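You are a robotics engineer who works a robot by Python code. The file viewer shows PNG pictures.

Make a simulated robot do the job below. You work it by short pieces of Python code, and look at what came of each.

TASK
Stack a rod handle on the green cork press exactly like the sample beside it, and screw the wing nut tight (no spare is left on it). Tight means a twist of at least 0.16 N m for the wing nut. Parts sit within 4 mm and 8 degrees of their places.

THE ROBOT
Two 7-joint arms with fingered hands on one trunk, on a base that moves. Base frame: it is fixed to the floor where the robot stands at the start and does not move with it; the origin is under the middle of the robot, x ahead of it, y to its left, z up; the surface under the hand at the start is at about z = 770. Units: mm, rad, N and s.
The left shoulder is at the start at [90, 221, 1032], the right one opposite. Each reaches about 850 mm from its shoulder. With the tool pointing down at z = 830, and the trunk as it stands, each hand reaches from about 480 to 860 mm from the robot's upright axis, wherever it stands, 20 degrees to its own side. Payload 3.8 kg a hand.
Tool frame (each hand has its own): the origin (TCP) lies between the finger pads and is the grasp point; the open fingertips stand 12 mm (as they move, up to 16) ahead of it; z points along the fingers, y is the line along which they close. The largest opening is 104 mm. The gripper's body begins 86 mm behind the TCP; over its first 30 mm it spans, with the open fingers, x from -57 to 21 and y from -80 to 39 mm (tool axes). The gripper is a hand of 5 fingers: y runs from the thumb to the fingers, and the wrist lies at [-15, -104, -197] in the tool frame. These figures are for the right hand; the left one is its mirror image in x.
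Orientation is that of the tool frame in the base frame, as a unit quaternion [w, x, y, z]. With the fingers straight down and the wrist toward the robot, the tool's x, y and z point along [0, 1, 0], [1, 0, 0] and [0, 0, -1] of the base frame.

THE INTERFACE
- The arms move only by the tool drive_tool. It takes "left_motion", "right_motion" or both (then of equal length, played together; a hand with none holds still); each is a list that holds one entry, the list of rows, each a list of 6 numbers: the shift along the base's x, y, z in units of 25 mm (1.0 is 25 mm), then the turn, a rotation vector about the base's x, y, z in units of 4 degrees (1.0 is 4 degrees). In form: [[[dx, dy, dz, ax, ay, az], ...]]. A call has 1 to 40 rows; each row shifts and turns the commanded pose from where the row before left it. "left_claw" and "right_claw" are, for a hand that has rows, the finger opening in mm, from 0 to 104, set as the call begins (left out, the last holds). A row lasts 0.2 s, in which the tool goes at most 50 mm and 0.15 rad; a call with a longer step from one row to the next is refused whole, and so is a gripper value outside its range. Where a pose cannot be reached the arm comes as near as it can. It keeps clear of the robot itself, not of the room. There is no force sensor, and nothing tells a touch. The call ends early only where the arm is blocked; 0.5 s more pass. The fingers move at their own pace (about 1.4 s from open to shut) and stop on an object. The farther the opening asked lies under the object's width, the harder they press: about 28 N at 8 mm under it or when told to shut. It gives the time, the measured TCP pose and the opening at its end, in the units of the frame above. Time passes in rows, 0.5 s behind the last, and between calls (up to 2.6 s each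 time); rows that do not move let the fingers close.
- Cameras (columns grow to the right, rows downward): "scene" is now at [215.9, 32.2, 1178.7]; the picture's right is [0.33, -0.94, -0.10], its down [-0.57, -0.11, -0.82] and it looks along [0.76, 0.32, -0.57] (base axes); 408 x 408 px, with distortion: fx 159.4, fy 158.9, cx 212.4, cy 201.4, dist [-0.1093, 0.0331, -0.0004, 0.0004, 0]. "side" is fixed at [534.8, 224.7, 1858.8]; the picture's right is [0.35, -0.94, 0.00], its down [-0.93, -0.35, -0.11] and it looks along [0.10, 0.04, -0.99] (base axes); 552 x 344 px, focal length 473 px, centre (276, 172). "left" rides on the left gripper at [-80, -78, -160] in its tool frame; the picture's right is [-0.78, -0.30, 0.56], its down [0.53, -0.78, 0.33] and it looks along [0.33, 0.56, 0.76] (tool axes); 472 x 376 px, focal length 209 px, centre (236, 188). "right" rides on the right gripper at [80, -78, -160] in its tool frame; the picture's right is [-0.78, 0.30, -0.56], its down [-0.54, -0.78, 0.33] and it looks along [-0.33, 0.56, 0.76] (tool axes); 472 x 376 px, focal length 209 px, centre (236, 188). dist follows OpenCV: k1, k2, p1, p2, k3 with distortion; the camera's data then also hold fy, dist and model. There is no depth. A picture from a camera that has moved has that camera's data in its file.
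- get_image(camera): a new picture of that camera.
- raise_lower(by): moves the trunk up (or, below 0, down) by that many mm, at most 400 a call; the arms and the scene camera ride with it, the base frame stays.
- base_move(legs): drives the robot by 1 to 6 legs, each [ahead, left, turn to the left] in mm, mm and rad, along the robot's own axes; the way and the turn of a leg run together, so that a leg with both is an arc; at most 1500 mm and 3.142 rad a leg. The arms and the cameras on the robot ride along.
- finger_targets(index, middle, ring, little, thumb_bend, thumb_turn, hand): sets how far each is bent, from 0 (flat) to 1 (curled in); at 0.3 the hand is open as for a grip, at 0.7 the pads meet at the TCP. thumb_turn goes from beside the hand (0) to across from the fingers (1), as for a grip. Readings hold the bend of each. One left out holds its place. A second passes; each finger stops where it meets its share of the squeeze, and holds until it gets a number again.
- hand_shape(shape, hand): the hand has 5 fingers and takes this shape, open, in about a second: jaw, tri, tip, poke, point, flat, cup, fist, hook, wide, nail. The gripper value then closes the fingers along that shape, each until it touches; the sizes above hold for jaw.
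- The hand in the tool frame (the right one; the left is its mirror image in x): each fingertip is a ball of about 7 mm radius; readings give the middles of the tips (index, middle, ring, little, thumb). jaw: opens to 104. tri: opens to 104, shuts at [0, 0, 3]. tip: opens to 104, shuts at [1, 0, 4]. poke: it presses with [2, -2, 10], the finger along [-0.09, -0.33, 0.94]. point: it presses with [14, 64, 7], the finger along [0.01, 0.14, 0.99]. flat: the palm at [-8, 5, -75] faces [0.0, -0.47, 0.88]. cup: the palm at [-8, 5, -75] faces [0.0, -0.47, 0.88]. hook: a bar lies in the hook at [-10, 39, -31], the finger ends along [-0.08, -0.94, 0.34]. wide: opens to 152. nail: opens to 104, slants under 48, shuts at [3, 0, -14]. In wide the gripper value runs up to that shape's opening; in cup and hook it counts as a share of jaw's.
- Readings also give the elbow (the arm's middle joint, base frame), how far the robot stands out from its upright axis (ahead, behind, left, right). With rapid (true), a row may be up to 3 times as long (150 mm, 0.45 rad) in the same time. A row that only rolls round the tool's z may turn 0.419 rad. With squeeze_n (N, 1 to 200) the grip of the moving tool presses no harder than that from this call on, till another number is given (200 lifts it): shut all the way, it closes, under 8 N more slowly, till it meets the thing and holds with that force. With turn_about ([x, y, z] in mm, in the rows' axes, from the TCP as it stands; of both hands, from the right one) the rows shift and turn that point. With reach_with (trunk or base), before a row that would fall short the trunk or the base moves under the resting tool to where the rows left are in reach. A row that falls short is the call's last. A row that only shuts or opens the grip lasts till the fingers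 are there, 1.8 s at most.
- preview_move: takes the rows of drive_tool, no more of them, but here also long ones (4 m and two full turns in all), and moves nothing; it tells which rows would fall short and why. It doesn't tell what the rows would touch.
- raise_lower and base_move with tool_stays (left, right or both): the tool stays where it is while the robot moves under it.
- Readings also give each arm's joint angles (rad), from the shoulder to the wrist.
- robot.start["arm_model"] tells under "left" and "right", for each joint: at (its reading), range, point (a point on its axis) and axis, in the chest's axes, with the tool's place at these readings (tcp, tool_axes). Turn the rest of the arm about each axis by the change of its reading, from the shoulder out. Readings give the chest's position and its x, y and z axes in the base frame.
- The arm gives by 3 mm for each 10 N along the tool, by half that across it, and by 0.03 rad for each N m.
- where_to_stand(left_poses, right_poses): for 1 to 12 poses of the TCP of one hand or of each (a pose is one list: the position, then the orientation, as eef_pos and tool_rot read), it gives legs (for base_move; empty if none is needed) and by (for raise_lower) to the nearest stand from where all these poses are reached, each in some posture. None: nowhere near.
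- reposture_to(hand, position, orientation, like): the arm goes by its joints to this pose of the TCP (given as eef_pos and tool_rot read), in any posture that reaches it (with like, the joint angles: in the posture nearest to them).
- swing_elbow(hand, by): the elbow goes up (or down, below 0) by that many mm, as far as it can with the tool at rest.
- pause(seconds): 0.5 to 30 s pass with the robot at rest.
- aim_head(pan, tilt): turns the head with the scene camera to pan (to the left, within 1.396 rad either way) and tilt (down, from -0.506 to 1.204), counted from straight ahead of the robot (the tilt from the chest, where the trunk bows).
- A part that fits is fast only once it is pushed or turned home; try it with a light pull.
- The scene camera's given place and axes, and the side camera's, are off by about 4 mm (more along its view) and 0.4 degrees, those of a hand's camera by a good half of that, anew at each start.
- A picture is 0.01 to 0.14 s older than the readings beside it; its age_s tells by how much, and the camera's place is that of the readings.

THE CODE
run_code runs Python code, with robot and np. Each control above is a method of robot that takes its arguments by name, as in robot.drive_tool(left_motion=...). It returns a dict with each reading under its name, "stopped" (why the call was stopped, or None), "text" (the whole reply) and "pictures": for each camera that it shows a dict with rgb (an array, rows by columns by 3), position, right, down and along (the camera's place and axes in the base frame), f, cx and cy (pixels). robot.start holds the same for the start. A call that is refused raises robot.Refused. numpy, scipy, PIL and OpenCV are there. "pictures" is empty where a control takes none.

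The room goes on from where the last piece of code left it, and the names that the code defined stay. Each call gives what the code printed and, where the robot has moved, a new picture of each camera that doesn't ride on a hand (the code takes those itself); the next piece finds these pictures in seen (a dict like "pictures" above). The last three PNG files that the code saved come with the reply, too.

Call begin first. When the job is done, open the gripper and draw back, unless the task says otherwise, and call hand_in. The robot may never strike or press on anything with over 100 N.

Request:
begin()

```text
The code runs in /workdir/runs/start0.
t: 0.0
left_eef_pos: [446.5, 422.9, 1220.9]
left_tool_rot: [0.0, 0.707, 0.707, 0.0]
left_width: 103.5
left_shape: jaw
left_bend: [0.3, 0.3, 0.3, 0.3, 0.3, 0.97]
left_fingertips: [[-5.6, 57.8, 3.1], [10.8, 58.4, 4.0], [28.1, 59.6, 0.0], [43.3, 57.2, -19.6], [0.2, -59.3, 1.4]]
left_joint angles: [2.559, 1.171, -1.182, 1.415, 1.522, -2.011, 0.239]
left_elbow: [190.2, 477.1, 1130.6]
right_eef_pos: [596.5, -45.2, 1218.4]
right_tool_rot: [-0.001, 0.707, 0.707, -0.001]
right_width: 103.5
right_shape: jaw
right_bend: [0.3, 0.3, 0.3, 0.3, 0.3, 0.97]
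right_fingertips: [[6.1, 57.9, 3.3], [-10.2, 58.7, 3.7], [-28.5, 59.3, 0.2], [-43.4, 57.2, -18.8], [-0.3, -58.6, 1.6]]
right_joint angles: [2.426, 0.183, -1.178, 0.944, -1.861, 1.829, -2.433]
right_elbow: [330.2, -248.6, 1196.6]
trunk travel left (down, up): [-125.0, 331.0]
robot x, y, heading: [1.9, -1.4, 0.002]
stands out: [674.0, 316.0, 542.0, 326.0]
chest position: [52.7, -0.5, 1042.4]
chest axes: [[0.9593, 0.0, -0.2826], [0.0, 1.0, -0.0001], [0.2826, 0.0001, 0.9593]]
head pan, tilt: [0.346, 0.337]
at 0 s; pictures: scene, side
```

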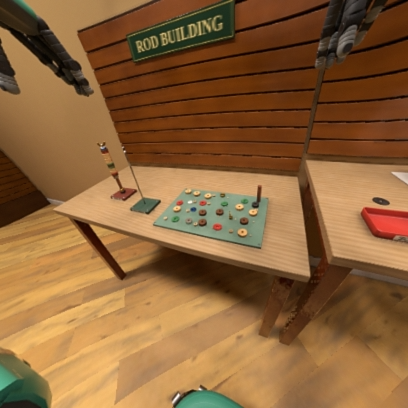

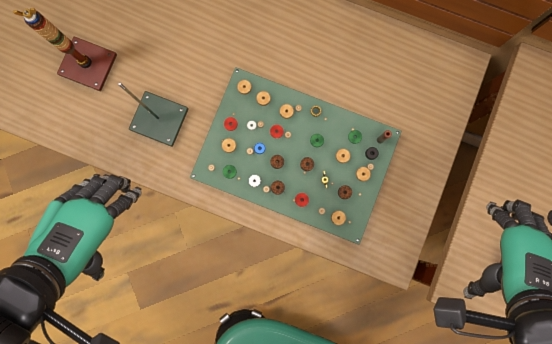

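```python
import os, cv2
from PIL import Image
print(robot.start.keys())
print(robot.start['text'] if 'text' in robot.start else '')
print(robot.start['arm_model'])
def save(img,name,s=2,crop=None):
    a=img['rgb'] if isinstance(img,dict) else img
    if crop: a=a[crop[1]:crop[3],crop[0]:crop[2]]
    a=cv2.resize(np.ascontiguousarray(a),None,fx=s,fy=s,interpolation=cv2.INTER_CUBIC)
    Image.fromarray(a).save(name)
P=robot.start['pictures']
for k in P: print(k,{a:b for a,b in P[k].items() if a!='rgb'})
save(P['side'],'a.png',3)
save(P['scene'],'b.png',5,(80,120,290,270))
print([m for m in dir(robot) if not m.startswith('_')])
```

```text
dict_keys(['stopped', 'text', 't', 'left_eef_pos', 'left_tool_rot', 'left_width', 'left_shape', 'left_bend', 'left_fingertips', 'left_joint angles', 'left_elbow', 'right_eef_pos', 'right_tool_rot', 'right_width', 'right_shape', 'right_bend', 'right_fingertips', 'right_joint angles', 'right_elbow', 'trunk travel left (down, up)', 'robot x, y, heading', 'stands out', 'chest position', 'chest axes', 'head pan, tilt', 'pictures', 'arm_model'])
t: 0.0
left_eef_pos: [446.5, 422.9, 1220.9]
left_tool_rot: [0.0, 0.707, 0.707, 0.0]
left_width: 103.5
left_shape: jaw
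left_bend: [0.3, 0.3, 0.3, 0.3, 0.3, 0.97]
left_fingertips: [[-5.6, 57.8, 3.1], [10.8, 58.4, 4.0], [28.1, 59.6, 0.0], [43.3, 57.2, -19.6], [0.2, -59.3, 1.4]]
left_joint angles: [2.559, 1.171, -1.182, 1.415, 1.522, -2.011, 0.239]
left_elbow: [190.2, 477.1, 1130.6]
right_eef_pos: [596.5, -45.2, 1218.4]
right_tool_rot: [-0.001, 0.707, 0.707, -0.001]
right_width: 103.5
right_shape: jaw
right_bend: [0.3, 0.3, 0.3, 0.3, 0.3, 0.97]
right_fingertips: [[6.1, 57.9, 3.3], [-10.2, 58.7, 3.7], [-28.5, 59.3, 0.2], [-43.4, 57.2, -18.8], [-0.3, -58.6, 1.6]]
right_joint angles: [2.426, 0.183, -1.178, 0.944, -1.861, 1.829, -2.433]
right_elbow: [330.2, -248.6, 1196.6]
trunk travel left (down, up): [-125.0, 331.0]
robot x, y, heading: [1.9, -1.4, 0.002]
stands out: [674.0, 316.0, 542.0, 326.0]
chest position: [52.7, -0.5, 1042.4]
chest axes: [[0.9593, 0.0, -0.2826], [0.0, 1.0, -0.0001], [0.2826, 0.0001, 0.9593]]
head pan, tilt: [0.346, 0.337]
{'left': {'at': [2.559, 1.17112, -1.18159, 1.41616, 1.5221, -2.0101, 0.23841], 'range': [[-1.15192, 2.96706], [-0.40143, 2.56563], [-2.56563, 2.56563], [0.03491, 2.51327], [-2.86234, 2.86234], [-2.00713, 2.00713], [-3.00197, 3.00197]], 'point': [[39.6, 152.0, 0.2], [39.6, 221.0, 0.2], [58.3, 301.7, 28.7], [106.5, 479.3, 122.4], [131.3, 485.5, 228.4], [172.1, 437.8, 442.4], [216.2, 437.8, 409.6]], 'axis': [[0.0, -1.0, -0.0001], [-0.8353, -0.0001, 0.5499], [-0.2139, -0.9212, -0.3251], [0.965, -0.1476, -0.2167], [-0.1828, 0.2138, -0.9596], [-0.1408, -0.9717, -0.1897], [-0.8029, 0.0, 0.5961]], 'slides': [False, False, False, False, False, False, False], 'tcp': [328.0, 422.8, 282.7], 'tool_axes': [[0.0, 1.0, 0.0001], [0.9593, -0.0001, 0.2825], [0.2825, 0.0001, -0.9593]]}, 'right': {'at': [2.42636, 0.18291, -1.17775, 0.94475, -1.8607, 1.82928, -2.43264], 'range':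 [[-1.15192, 2.96706], [-0.40143, 2.56563], [-2.56563, 2.56563], [0.03491, 2.51327], [-2.86234, 2.86234], [-2.00713, 2.00713], [-3.00197, 3.00197]], 'point': [[39.6, -152.2, 0.2], [39.6, -221.2, 0.2], [96.1, -237.2, 65.2], [222.5, -247.5, 228.2], [265.5, -201.5, 317.2], [317.3, -61.1, 482.6], [361.5, -61.1, 449.8]], 'axis': [[0.0, -1.0, -0.0001], [0.7552, 0.0001, -0.6555], [0.6446, -0.1819, 0.7426], [-0.7432, -0.3767, 0.5529], [0.2325, 0.6295, 0.7414], [-0.3887, 0.7589, -0.5224], [0.8026, 0.0003, -0.5966]], 'slides': [False, False, False, False, False, False, False], 'tcp': [473.1, -46.1, 322.8], 'tool_axes': [[-0.0003, 1.0, 0.0001], [0.9594, 0.0003, 0.2819], [0.2819, 0.0002, -0.9594]]}}
scene {'position': array([ 215.9,   32.2, 1178.7]), 'right': array([ 0.3255, -0.9407, -0.0958]), 'down': array([-0.5653, -0.1124, -0.8172]), 'along': array([ 0.7579,  0.3202, -0.5684]), 'f': 159.4, 'cx': 212.4, 'cy': 201.4, 'fy': 158.9, 'dist': array([-0.1093,  0.0331, -0.0004,  0.0004,  0.    ]), 'model': 'radial', 'age_s': 0.049}
right {'position': array([ 519.3,   34.3, 1377.8]), 'right': array([ 0.2972, -0.7765,  0.5556]), 'down': array([-0.7762, -0.5355, -0.333 ]), 'along': array([ 0.556 , -0.3323, -0.7619]), 'f': 209.1, 'cx': 236.0, 'cy': 188.0, 'age_s': 0.042}
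left {'position': array([ 368.4,  343.4, 1380.7]), 'right': array([-0.2956, -0.7751, -0.5585]), 'down': array([-0.7766,  0.5353, -0.332 ]), 'along': array([ 0.5563,  0.3356, -0.7602]), 'f': 209.1, 'cx': 236.0, 'cy': 188.0, 'age_s': 0.037}
side {'position': array([ 534.8,  224.7, 1858.8]), 'right': array([ 0.3514, -0.9362,  0.    ]), 'down': array([-0.9306, -0.3492, -0.1097]), 'along': array([ 0.1027,  0.0385, -0.994 ]), 'f': 472.6, 'cx': 276.0, 'cy': 172.0, 'age_s': 0.051}
['Refused', 'start']
at 0 s; pictures: a.png, b.png
```

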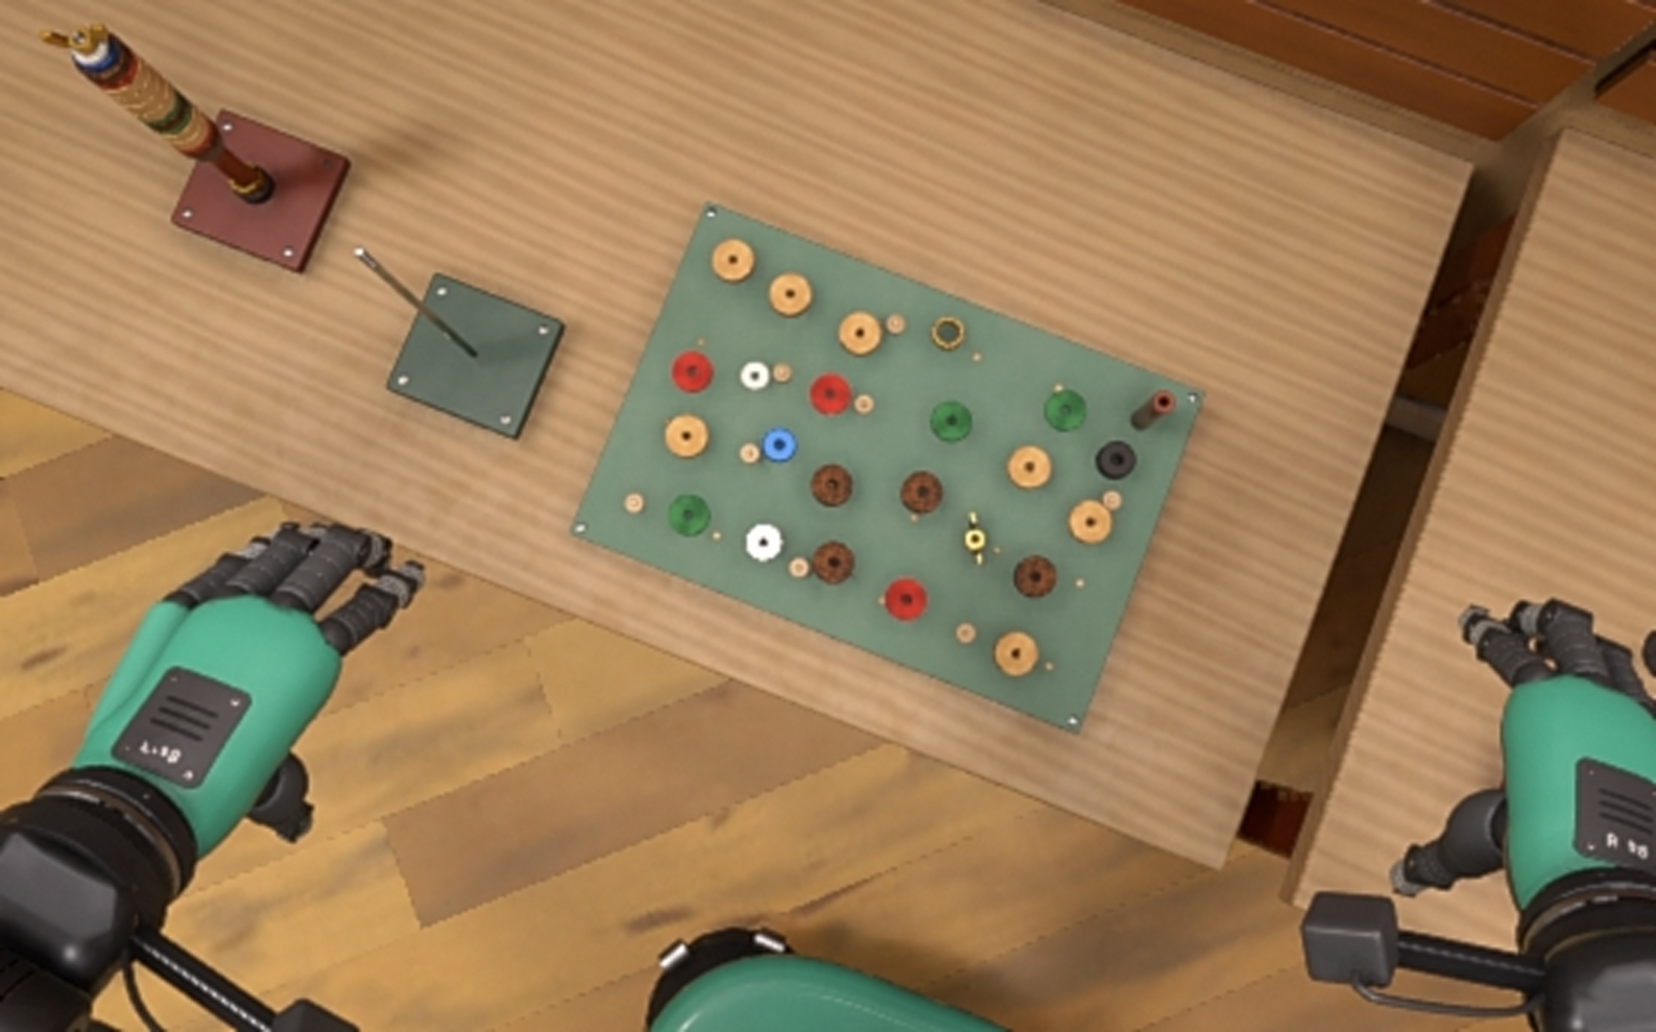

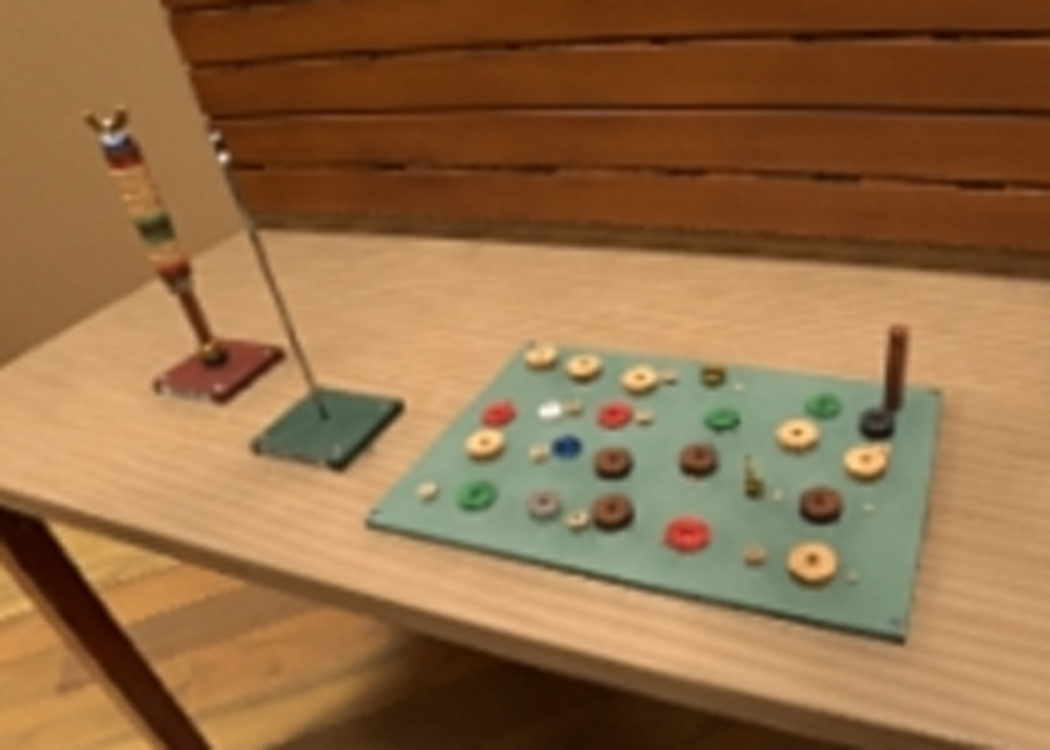

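```python
from scipy.spatial.transform import Rotation as Rot
import time
def ray(c,u,v):
    if 'dist' in c:
        K=np.array([[c['f'],0,c['cx']],[0,c['fy'],c['cy']],[0,0,1.]])
        x,y=cv2.undistortPoints(np.array([[[u,v]]],float),K,np.array(c['dist'],float))[0,0]
    else: x,y=(u-c['cx'])/c['f'],(v-c['cy'])/c['f']
    d=c['along']+x*c['right']+y*c['down']
    return d/np.linalg.norm(d)
def hit(c,u,v,z):
    d=ray(c,u,v); return c['position']+d*(z-c['position'][2])/d[2]
def proj(c,p):
    q=np.asarray(p,float)-c['position']
    x,y=q@c['right']/(q@c['along']),q@c['down']/(q@c['along'])
    if 'dist' in c:
        r2=x*x+y*y;k=c['dist'];s=1+k[0]*r2+k[1]*r2*r2
        return np.stack([c['cx']+c['f']*x*s,c['cy']+c['fy']*y*s],-1)
    return np.stack([c['cx']+c['f']*x,c['cy']+c['f']*y],-1)
def tri(obs):
    A=np.zeros((3,3));b=np.zeros(3)
    for c,u,v in obs:
        d=ray(c,u,v);M=np.eye(3)-np.outer(d,d);A+=M;b+=M@c['position']
    p=np.linalg.solve(A,b)
    return p,[np.round(proj(c,p)-[u,v],1) for c,u,v in obs]
S0=P['side'];C0=P['scene']
for n,(u,v) in dict(press=(476,355),sample=(255,188),m1=(710,212),m2=(1192,398),m3=(1073,720),m4=(580,527),tabl=(1222,868),tl=(0,390),tb=(1472,165)).items():
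    print(n,hit(S0,u/3,v/3,775).round())
print(tri([(S0,361/3,253/3),(C0,80+215/5,120+135/5)]))
print(tri([(S0,476/3,355/3),(C0,80+324/5,120+415/5)]))
print(tri([(S0,80/3,38/3),(C0,80+108/5,120+122/5)]))
print(tri([(S0,1163/3,402/3),(C0,80+900/5,120+328/5)]))
print(tri([(S0,1016/3,653/3),(C0,80+812/5,120+560/5)]))
save(P['left'],'a.png',2);save(P['right'],'b.png',2)
```

```text
press [669. 568. 775.]
sample [732. 782. 775.]
m1 [840. 438. 775.]
m2 [832.  35. 775.]
m3 [566.  38. 775.]
m4 [572. 442. 775.]
tabl [ 502. -103.  775.]
tl [513. 903. 775.]
tb [1087. -112.  775.]
(array([ 667.07524069,  566.96131644, 1049.96405877]), [array([-0.2,  0.1]), array([0.1, 0. ])])
(array([666.49704854, 565.52833126, 784.60446061]), [array([-0.5,  0.2]), array([ 0.2, -0. ])])
(array([ 730.36549358,  775.52876133, 1048.18637787]), [array([-0. ,  0.1]), array([-0.,  0.])])
(array([802.70609385,  64.35453369, 847.0682513 ]), [array([0.7, 0.1]), array([-0.4,  0.1])])
(array([598.61849342,  96.50688449, 777.10071694]), [array([-0.2, -0. ]), array([ 0.1, -0. ])])
at 0 s; pictures: a.png, b.png
```

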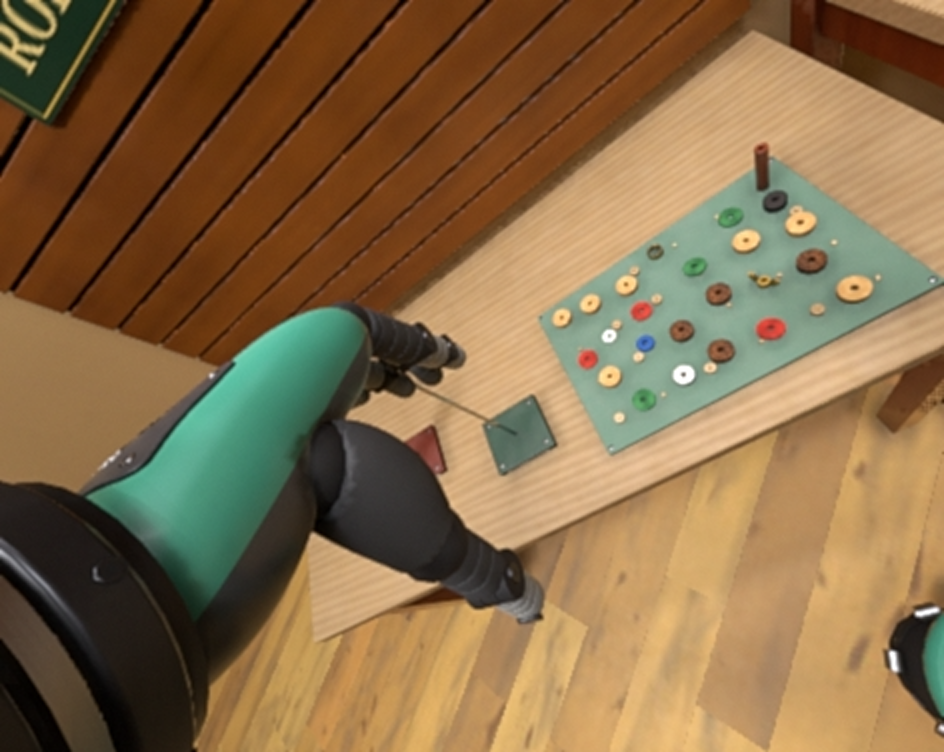

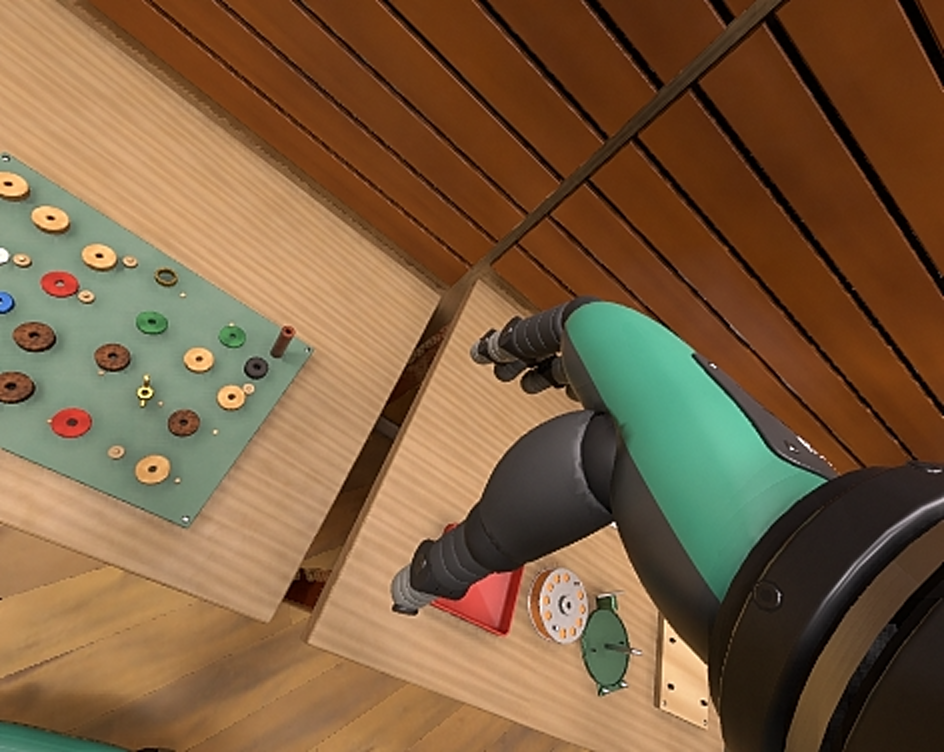

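```python
r=robot.base_move(legs=[[0,480,0]])
print(r['text'])
r=robot.aim_head(pan=0.1,tilt=0.2)
print(r['text']); print(r['pictures'].keys())
```

```text
t: 3.6
left_eef_pos: [444.7, 904.4, 1221.3]
left_tool_rot: [0.0, 0.707, 0.708, 0.0]
left_width: 103.5
left_shape: jaw
left_bend: [0.3, 0.3, 0.3, 0.3, 0.3, 0.97]
left_fingertips: [[-5.6, 57.8, 3.1], [10.8, 58.4, 4.0], [28.1, 59.6, 0.0], [43.3, 57.2, -19.6], [0.2, -59.3, 1.4]]
left_joint angles: [2.559, 1.171, -1.182, 1.415, 1.522, -2.011, 0.239]
left_elbow: [189.0, 959.7, 1134.1]
right_eef_pos: [597.9, 436.0, 1218.6]
right_tool_rot: [-0.001, 0.707, 0.707, -0.001]
right_width: 103.5
right_shape: jaw
right_bend: [0.3, 0.3, 0.3, 0.3, 0.3, 0.97]
right_fingertips: [[6.1, 57.9, 3.3], [-10.2, 58.7, 3.7], [-28.5, 59.3, 0.2], [-43.4, 57.2, -18.8], [-0.3, -58.6, 1.6]]
right_joint angles: [2.426, 0.182, -1.178, 0.942, -1.861, 1.829, -2.433]
right_elbow: [332.6, 233.5, 1200.2]
trunk travel left (down, up): [-125.0, 331.0]
robot x, y, heading: [2.4, 479.2, 0.005]
stands out: [674.0, 316.0, 542.0, 325.0]
chest position: [52.0, 481.0, 1043.0]
chest axes: [[0.9592, 0.0015, -0.2826], [-0.0018, 1.0, -0.0006], [0.2826, 0.0011, 0.9592]]
head pan, tilt: [0.346, 0.337]
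t: 4.7
left_eef_pos: [446.1, 903.3, 1222.4]
left_tool_rot: [0.0, 0.707, 0.708, 0.0]
left_width: 103.5
left_shape: jaw
left_bend: [0.3, 0.3, 0.3, 0.3, 0.3, 0.97]
left_fingertips: [[-5.6, 57.8, 3.1], [10.8, 58.4, 4.0], [28.1, 59.6, 0.0], [43.3, 57.2, -19.6], [0.2, -59.3, 1.4]]
left_joint angles: [2.559, 1.171, -1.182, 1.415, 1.522, -2.011, 0.239]
left_elbow: [189.0, 959.7, 1134.1]
right_eef_pos: [597.6, 435.4, 1219.4]
right_tool_rot: [-0.001, 0.707, 0.707, -0.001]
right_width: 103.5
right_shape: jaw
right_bend: [0.3, 0.3, 0.3, 0.3, 0.3, 0.97]
right_fingertips: [[6.1, 57.9, 3.3], [-10.2, 58.7, 3.7], [-28.5, 59.3, 0.2], [-43.4, 57.2, -18.8], [-0.3, -58.6, 1.6]]
right_joint angles: [2.426, 0.182, -1.178, 0.942, -1.861, 1.829, -2.433]
right_elbow: [328.3, 233.5, 1199.3]
trunk travel left (down, up): [-125.0, 331.0]
robot x, y, heading: [2.4, 479.0, 0.005]
stands out: [674.0, 316.0, 542.0, 326.0]
chest position: [51.2, 479.7, 1043.6]
chest axes: [[0.9593, 0.0015, -0.2825], [-0.0016, 1.0, -0.0001], [0.2825, 0.0005, 0.9593]]
head pan, tilt: [0.098, 0.201]
dict_keys([])
at 5 s; pictures: scene, side
```

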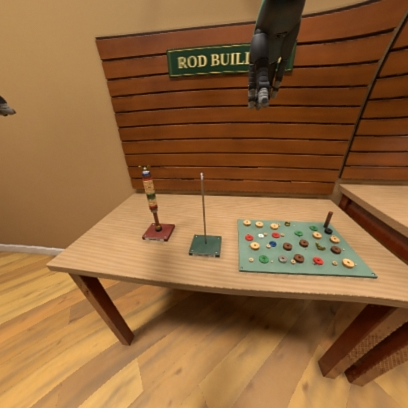

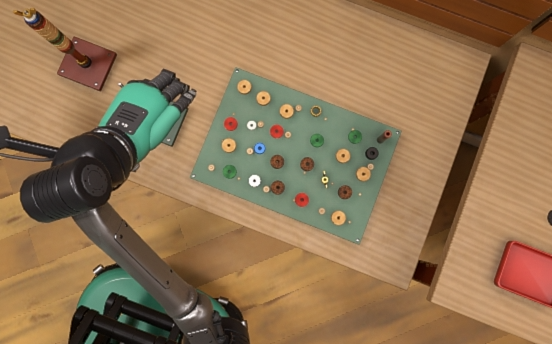

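```python
ST={'r':r}
def upd(r):
    ST['r']=r
    if r.get('stopped'): print('STOPPED:',r['stopped'])
    return r
def q2R(q): return Rot.from_quat([q[1],q[2],q[3],q[0]])
def R2q(R): q=R.as_quat(); return [float(q[3]),float(q[0]),float(q[1]),float(q[2])]
def pose(h,r=None):
    r=r or ST['r']; return np.array(r[h+'_eef_pos'],float),q2R(r[h+'_tool_rot'])
RD=Rot.from_matrix(np.array([[0,1,0],[1,0,0],[0,0,-1.]]).T)
def Rz(d): return Rot.from_euler('z',d,degrees=True)
def Ry(d): return Rot.from_euler('y',d,degrees=True)
def Rx(d): return Rot.from_euler('x',d,degrees=True)
def mkrows(p0,R0,p1,R1,step=30,ang=0.1,n=None):
    dp=np.asarray(p1,float)-p0; rv=(R1*R0.inv()).as_rotvec()
    if n is None: n=max(1,int(np.ceil(max(np.linalg.norm(dp)/step,np.linalg.norm(rv)/ang))))
    return [[float(x) for x in np.r_[dp/n/25,np.degrees(rv)/n/4]]]*n
def prev(h,p,R=None):
    p0,R0=pose(h); R=R0 if R is None else R
    o=robot.preview_move(**{h+'_motion':[mkrows(p0,R0,p,R,45,0.14)]}); print(o['text']); return o
def drive(h,rows,claw=None,**kw):
    a={h+'_motion':[rows]}
    if claw is not None: a[h+'_claw']=claw
    return upd(robot.drive_tool(**a,**kw))
def go(h,p,R=None,step=30,ang=0.1,claw=None,**kw):
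    p0,R0=pose(h); R=R0 if R is None else R
    rows=mkrows(p0,R0,p,R,step,ang)
    for i in range(0,len(rows),40):
        r=drive(h,rows[i:i+40],claw,**kw)
        if r.get('stopped'): break
    p1,R1=pose(h)
    print(h,'at',p1,'err',np.round(p1-p,1),'ang',round(np.degrees((R1*R.inv()).magnitude()),1),'w',r[h+'_width'])
    return r
def img(c):
    r=robot.get_image(camera=c); ST['last']=r
    return r['pictures'][c]
RL=Ry(-50)*RD
print(RL.as_matrix().T.round(2))
prev('left',[700,880,960],RL)
c=img('left'); print(ST['last']['text'])
```

```text
[[ 0.    1.    0.  ]
 [ 0.64  0.    0.77]
 [ 0.77  0.   -0.64]]
every row is in reach
left fingertips at the last pose, as now bent (base frame): [[739.0, 875.0, 1001.0], [741.0, 892.0, 1001.0], [738.0, 909.0, 1005.0], [722.0, 924.0, 1015.0], [663.0, 881.0, 912.0]]
taken
at 5 s; pictures: scene, side
```

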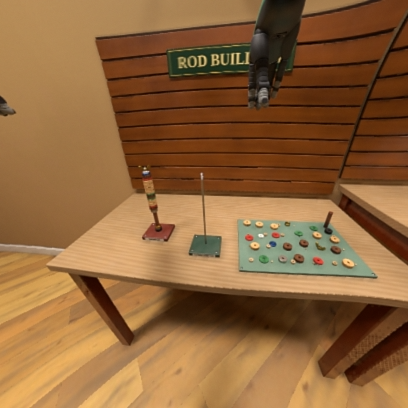

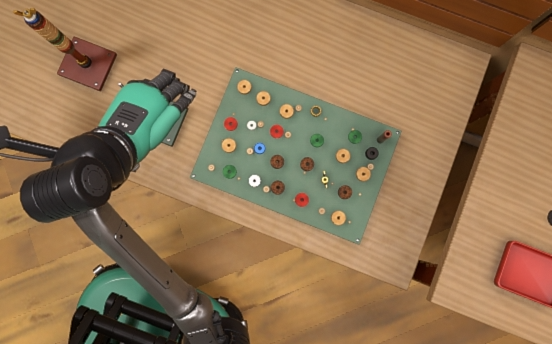

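```python
go('left',[700,890,940],RL)
c=img('left'); L1=c
print({a:b for a,b in c.items() if a!='rgb'})
save(c,'a.png',3)
```

```text
left at [699.9 891.7 940.4] err [-0.1  1.7  0.4] ang 0.2 w 103.5
{'position': array([527.3, 810.9, 982.4]), 'right': array([ 0.2388, -0.7747, -0.5855]), 'down': array([-0.2459,  0.5351, -0.8082]), 'along': array([ 0.9394,  0.337 , -0.0627]), 'f': 209.1, 'cx': 236.0, 'cy': 188.0, 'age_s': 0.039}
at 8 s; pictures: scene, side, a.png
```

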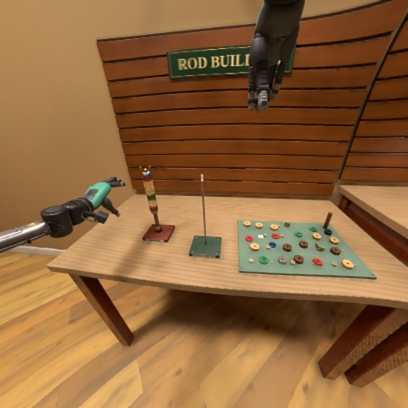

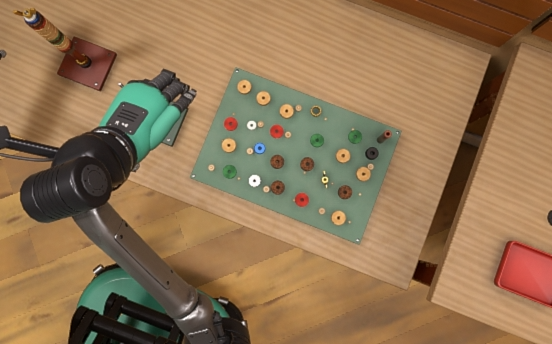

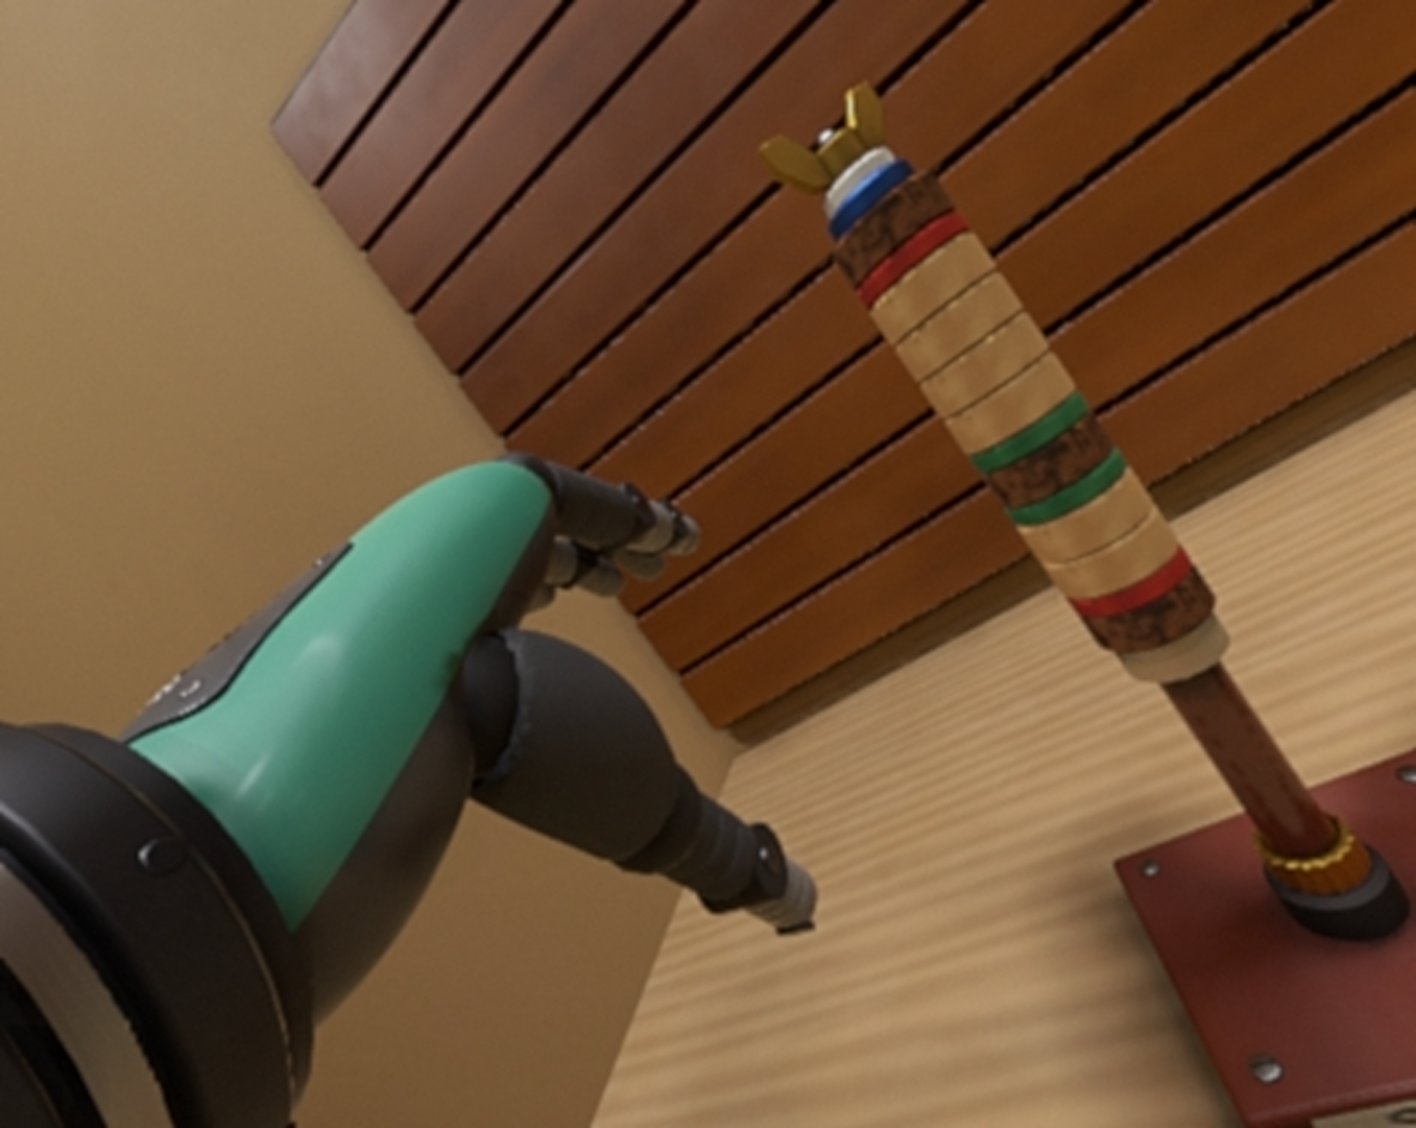

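```python
def rect_vert(c,p,z0,z1,w=40,s=5,grid=True):
    d=np.array([p[0],p[1]])-c['position'][:2]; d/=np.linalg.norm(d)
    e=np.array([d[1],-d[0],0])
    zz=np.arange(z1,z0,-1/s); aa=np.arange(-w,w,1/s)
    Pn=np.array([p[0],p[1],0])+aa[None,:,None]*e+zz[:,None,None]*np.array([0,0,1.])
    uv=proj(c,Pn).astype(np.float32)
    o=cv2.remap(c['rgb'],uv[...,0]-0.5*OFF,uv[...,1]-0.5*OFF,cv2.INTER_CUBIC)
    if grid:
        for z in range(int(np.ceil(z0/10))*10,int(z1),10):
            y=int((z1-z)*s); cv2.line(o,(0,y),(25,y),(255,255,255),1); cv2.putText(o,str(z),(27,y+4),0,0.4,(255,255,255),1)
        for a in range(-int(w//10)*10,int(w)+1,10):
            x=int((a+w)*s); cv2.line(o,(x,0),(x,25 if a==0 else 12),(255,255,255),1); cv2.line(o,(x,o.shape[0]),(x,o.shape[0]-(25 if a==0 else 12)),(255,255,255),1)
    return o
def rect_h(c,p,z,w=40,s=5,wy=None,grid=True):
    # top view: up = +x, left = +y
    wy=wy or w
    xx=p[0]+w-np.arange(0,2*w,1/s); yy=p[1]+wy-np.arange(0,2*wy,1/s)
    Pn=np.stack(list(np.meshgrid(xx,yy,indexing='ij'))+[np.full((len(xx),len(yy)),float(z))],-1)
    uv=proj(c,Pn).astype(np.float32)
    o=cv2.remap(c['rgb'],uv[...,0]-0.5*OFF,uv[...,1]-0.5*OFF,cv2.INTER_CUBIC)
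    if grid:
        g=10 if s>=4 else 50
        for x in range(int(np.ceil((p[0]-w)/g))*g,int(p[0]+w),g):
            y=int((p[0]+w-x)*s); cv2.line(o,(0,y),(12,y),(255,255,255),1); cv2.putText(o,str(x),(14,y+4),0,0.4,(255,255,255),1)
        for yv in range(int(np.ceil((p[1]-wy)/g))*g,int(p[1]+wy),g):
            x=int((p[1]+wy-yv)*s); cv2.line(o,(x,0),(x,12),(255,255,255),1); cv2.putText(o,str(yv),(x-12,24),0,0.4,(255,255,255),1)
    return o
OFF=1
go('left',[720,880,860],RL)
L2=img('left')
go('left',[720,880,1010],RL)
L3=img('left')
o=np.hstack([rect_vert(c,[730,777],770,1070,40,4) for c in (L2,L1,L3)])
Image.fromarray(o).save('a.png')
save(L2,'b.png',3); save(L3,'c.png',3)
```

```text
left at [719.8 879.2 859. ] err [-0.2 -0.8 -1. ] ang 0.4 w 103.5
left at [ 720.1  879.8 1011.8] err [ 0.1 -0.2  1.8] ang 0.3 w 103.5
at 11 s; pictures: scene, side, a.png, b.png, c.png
```

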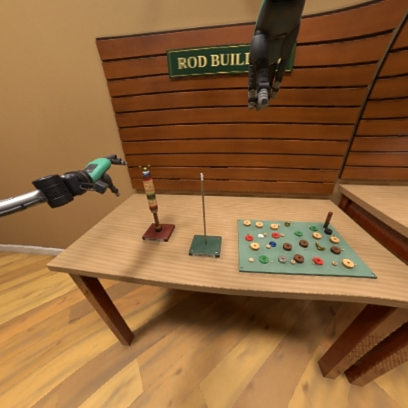

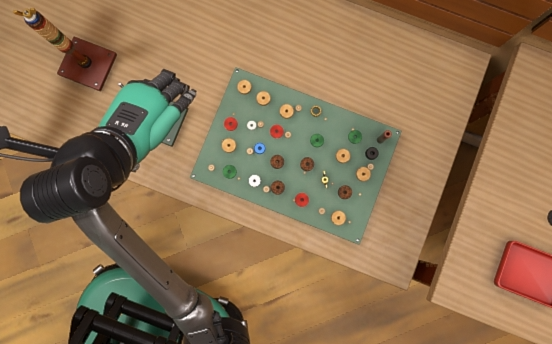

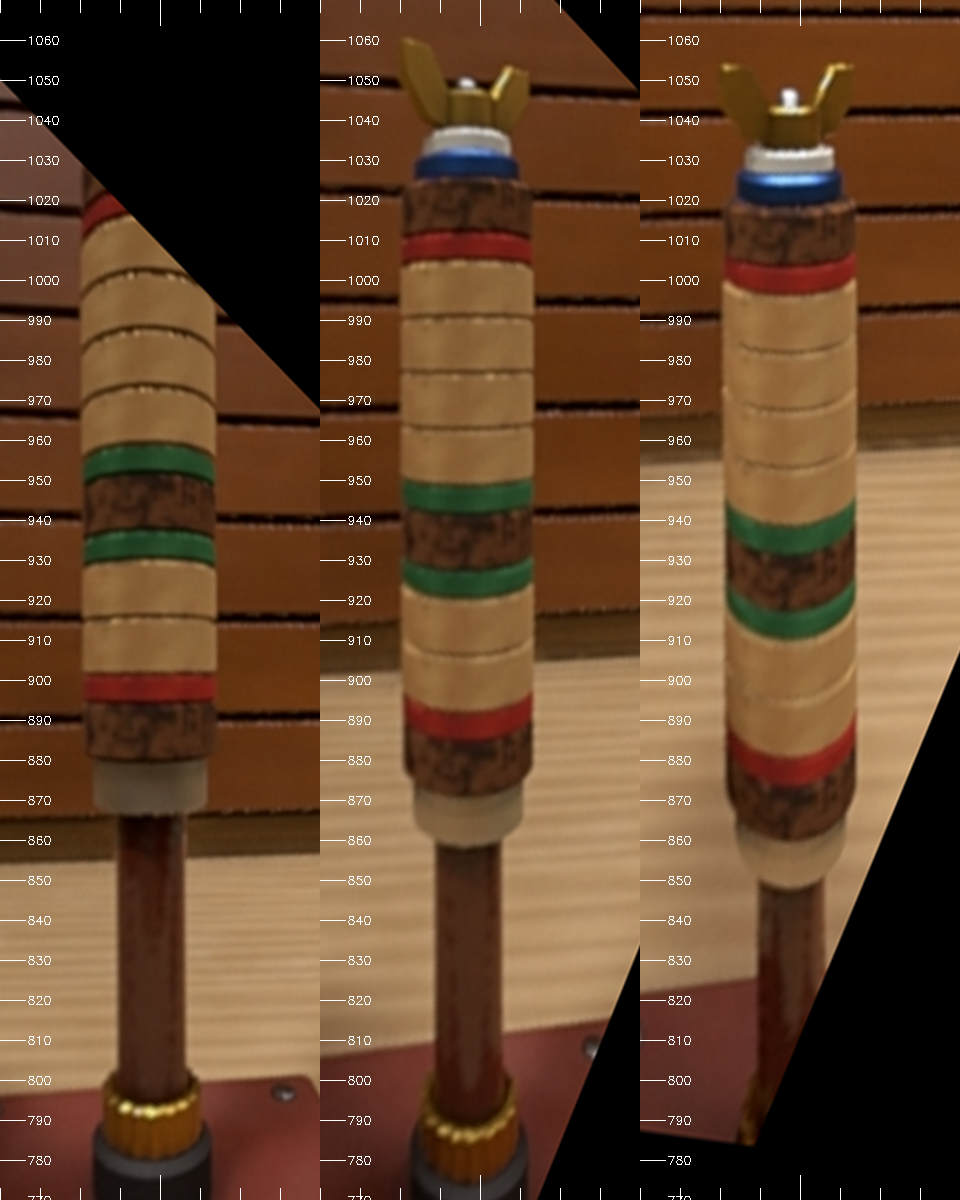

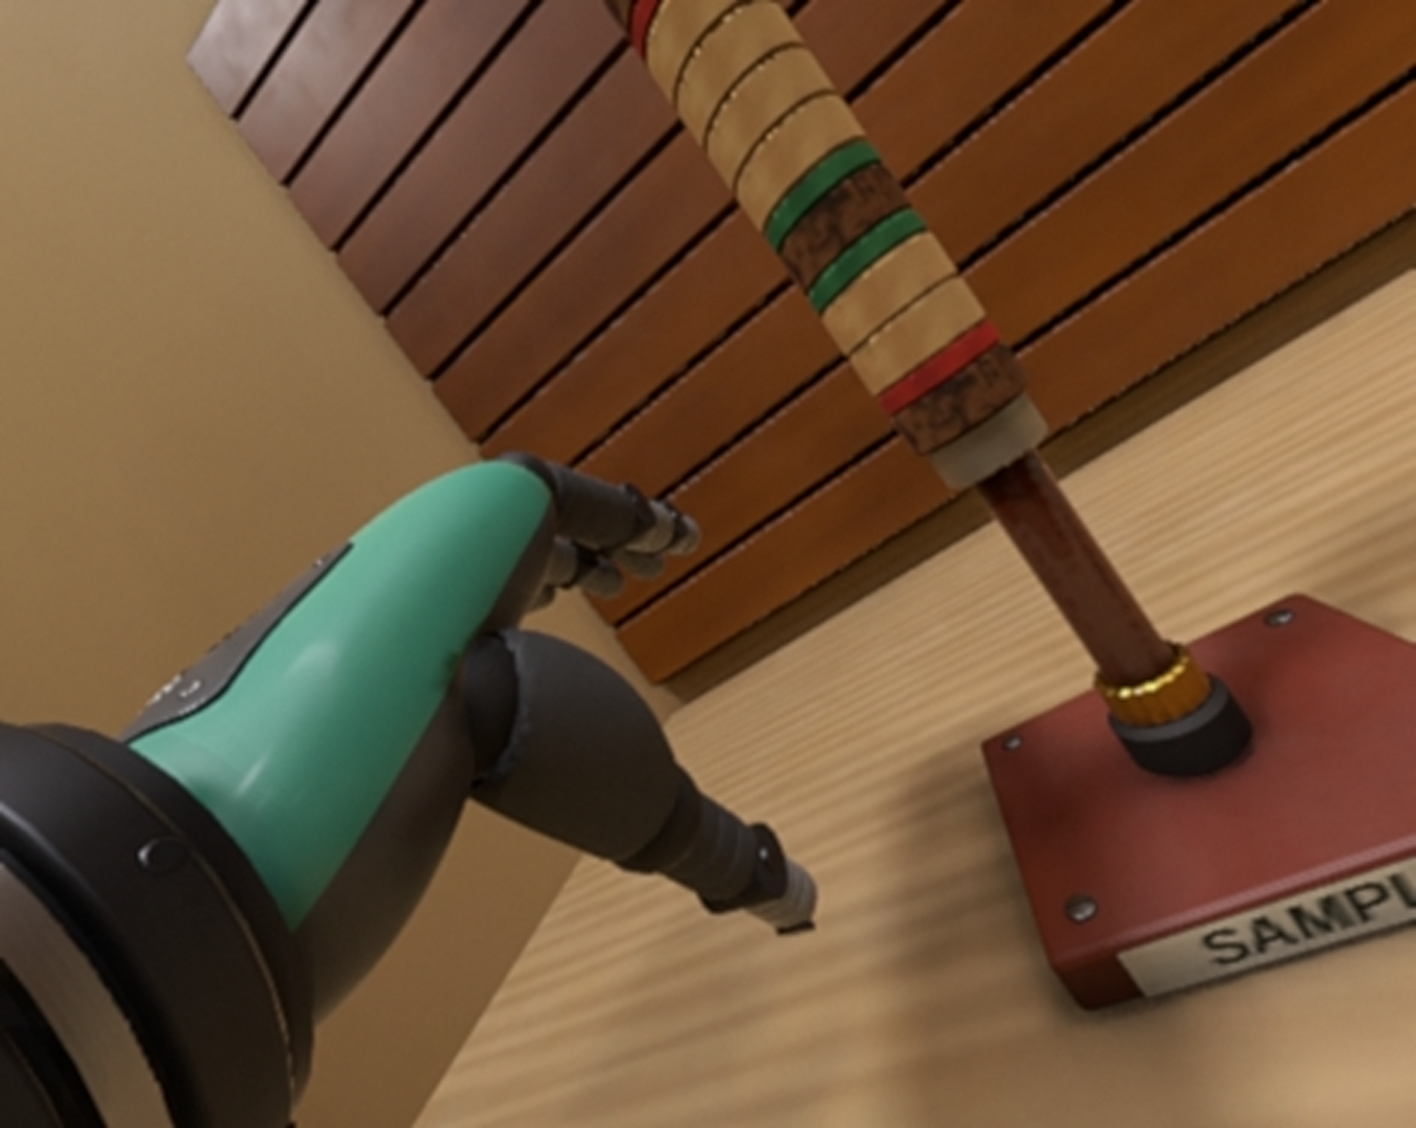

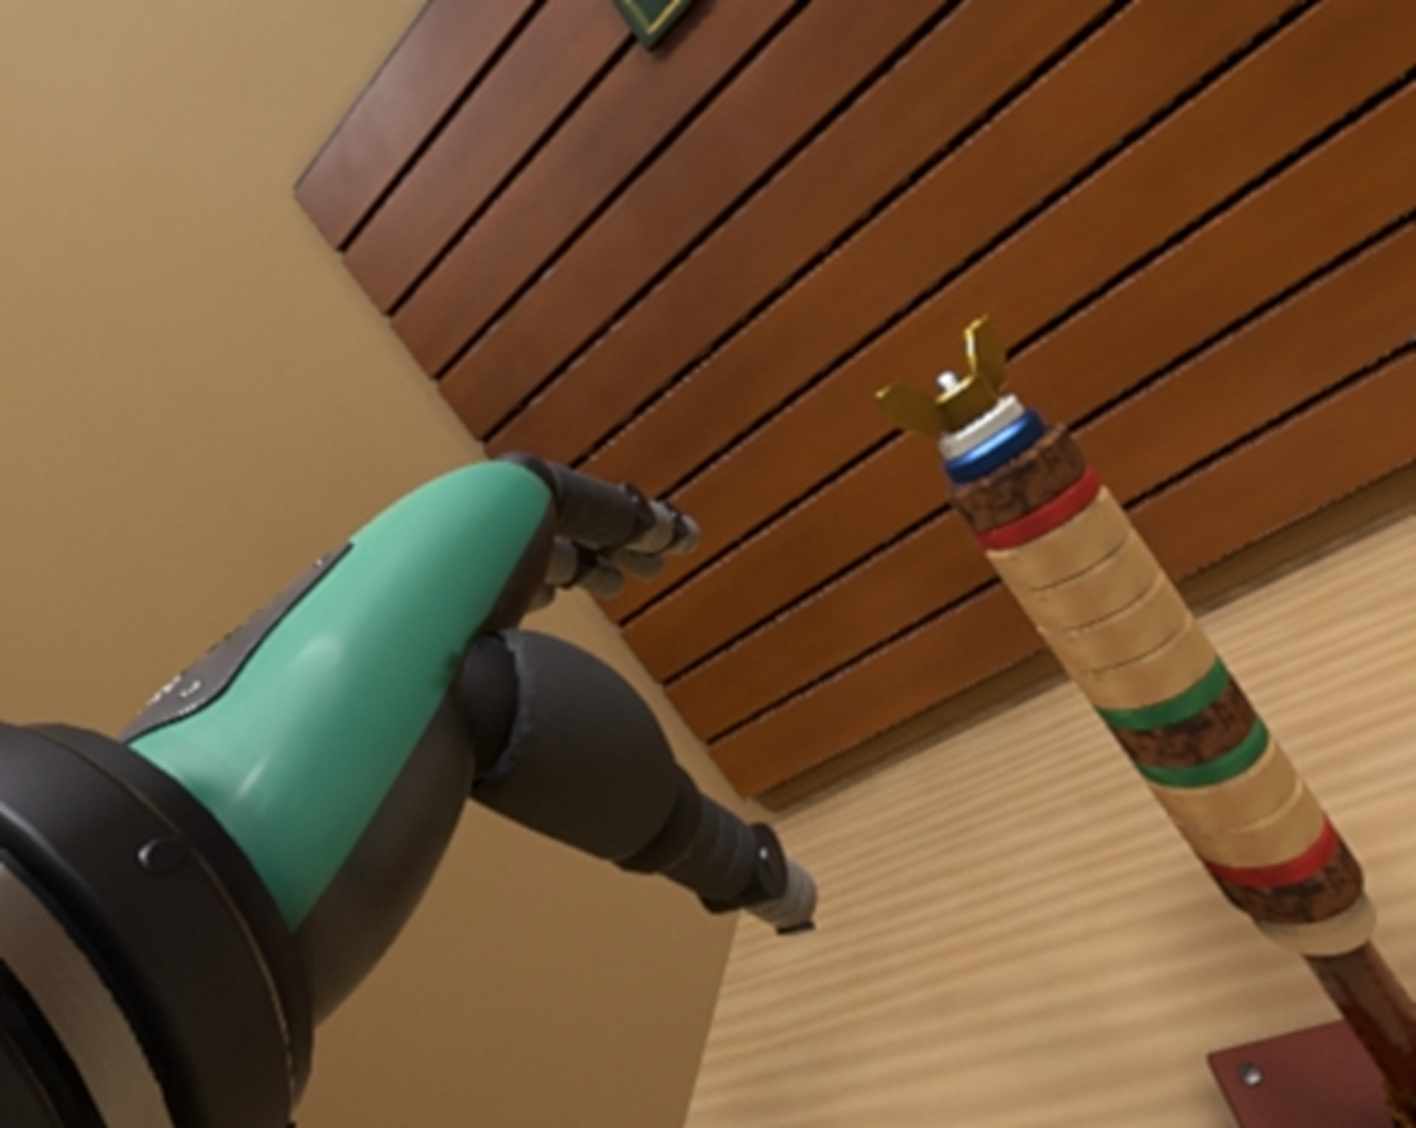

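```python
go('left',[560,900,1050],RL)
go('right',[600,200,1150],RD)
RV=[]
for p in ([640,130,960],[760,130,940],[760,-30,940],[640,-30,940]):
    go('right',p,RD); RV.append(img('right'))
save(RV[0],'a.png',3); save(RV[1],'b.png',3); save(RV[2],'c.png',3)
```

```text
left at [ 558.8  900.4 1050.3] err [-1.2  0.4  0.3] ang 0.3 w 103.5
right at [ 600.1  201.4 1151.5] err [0.1 1.4 1.5] ang 0.2 w 103.5
right at [639.1 130.2 959.5] err [-0.9  0.2 -0.5] ang 0.4 w 103.3
right at [760.6 130.1 941.2] err [0.6 0.1 1.2] ang 0.3 w 103.3
right at [760.4 122.3 939.9] err [ 4.000e-01  1.523e+02 -1.000e-01] ang 0.4 w 103.3
right at [717.5  69.1 940.3] err [77.5 99.1  0.3] ang 0.4 w 103.3
at 22 s; pictures: scene, side, a.png, b.png, c.png
```

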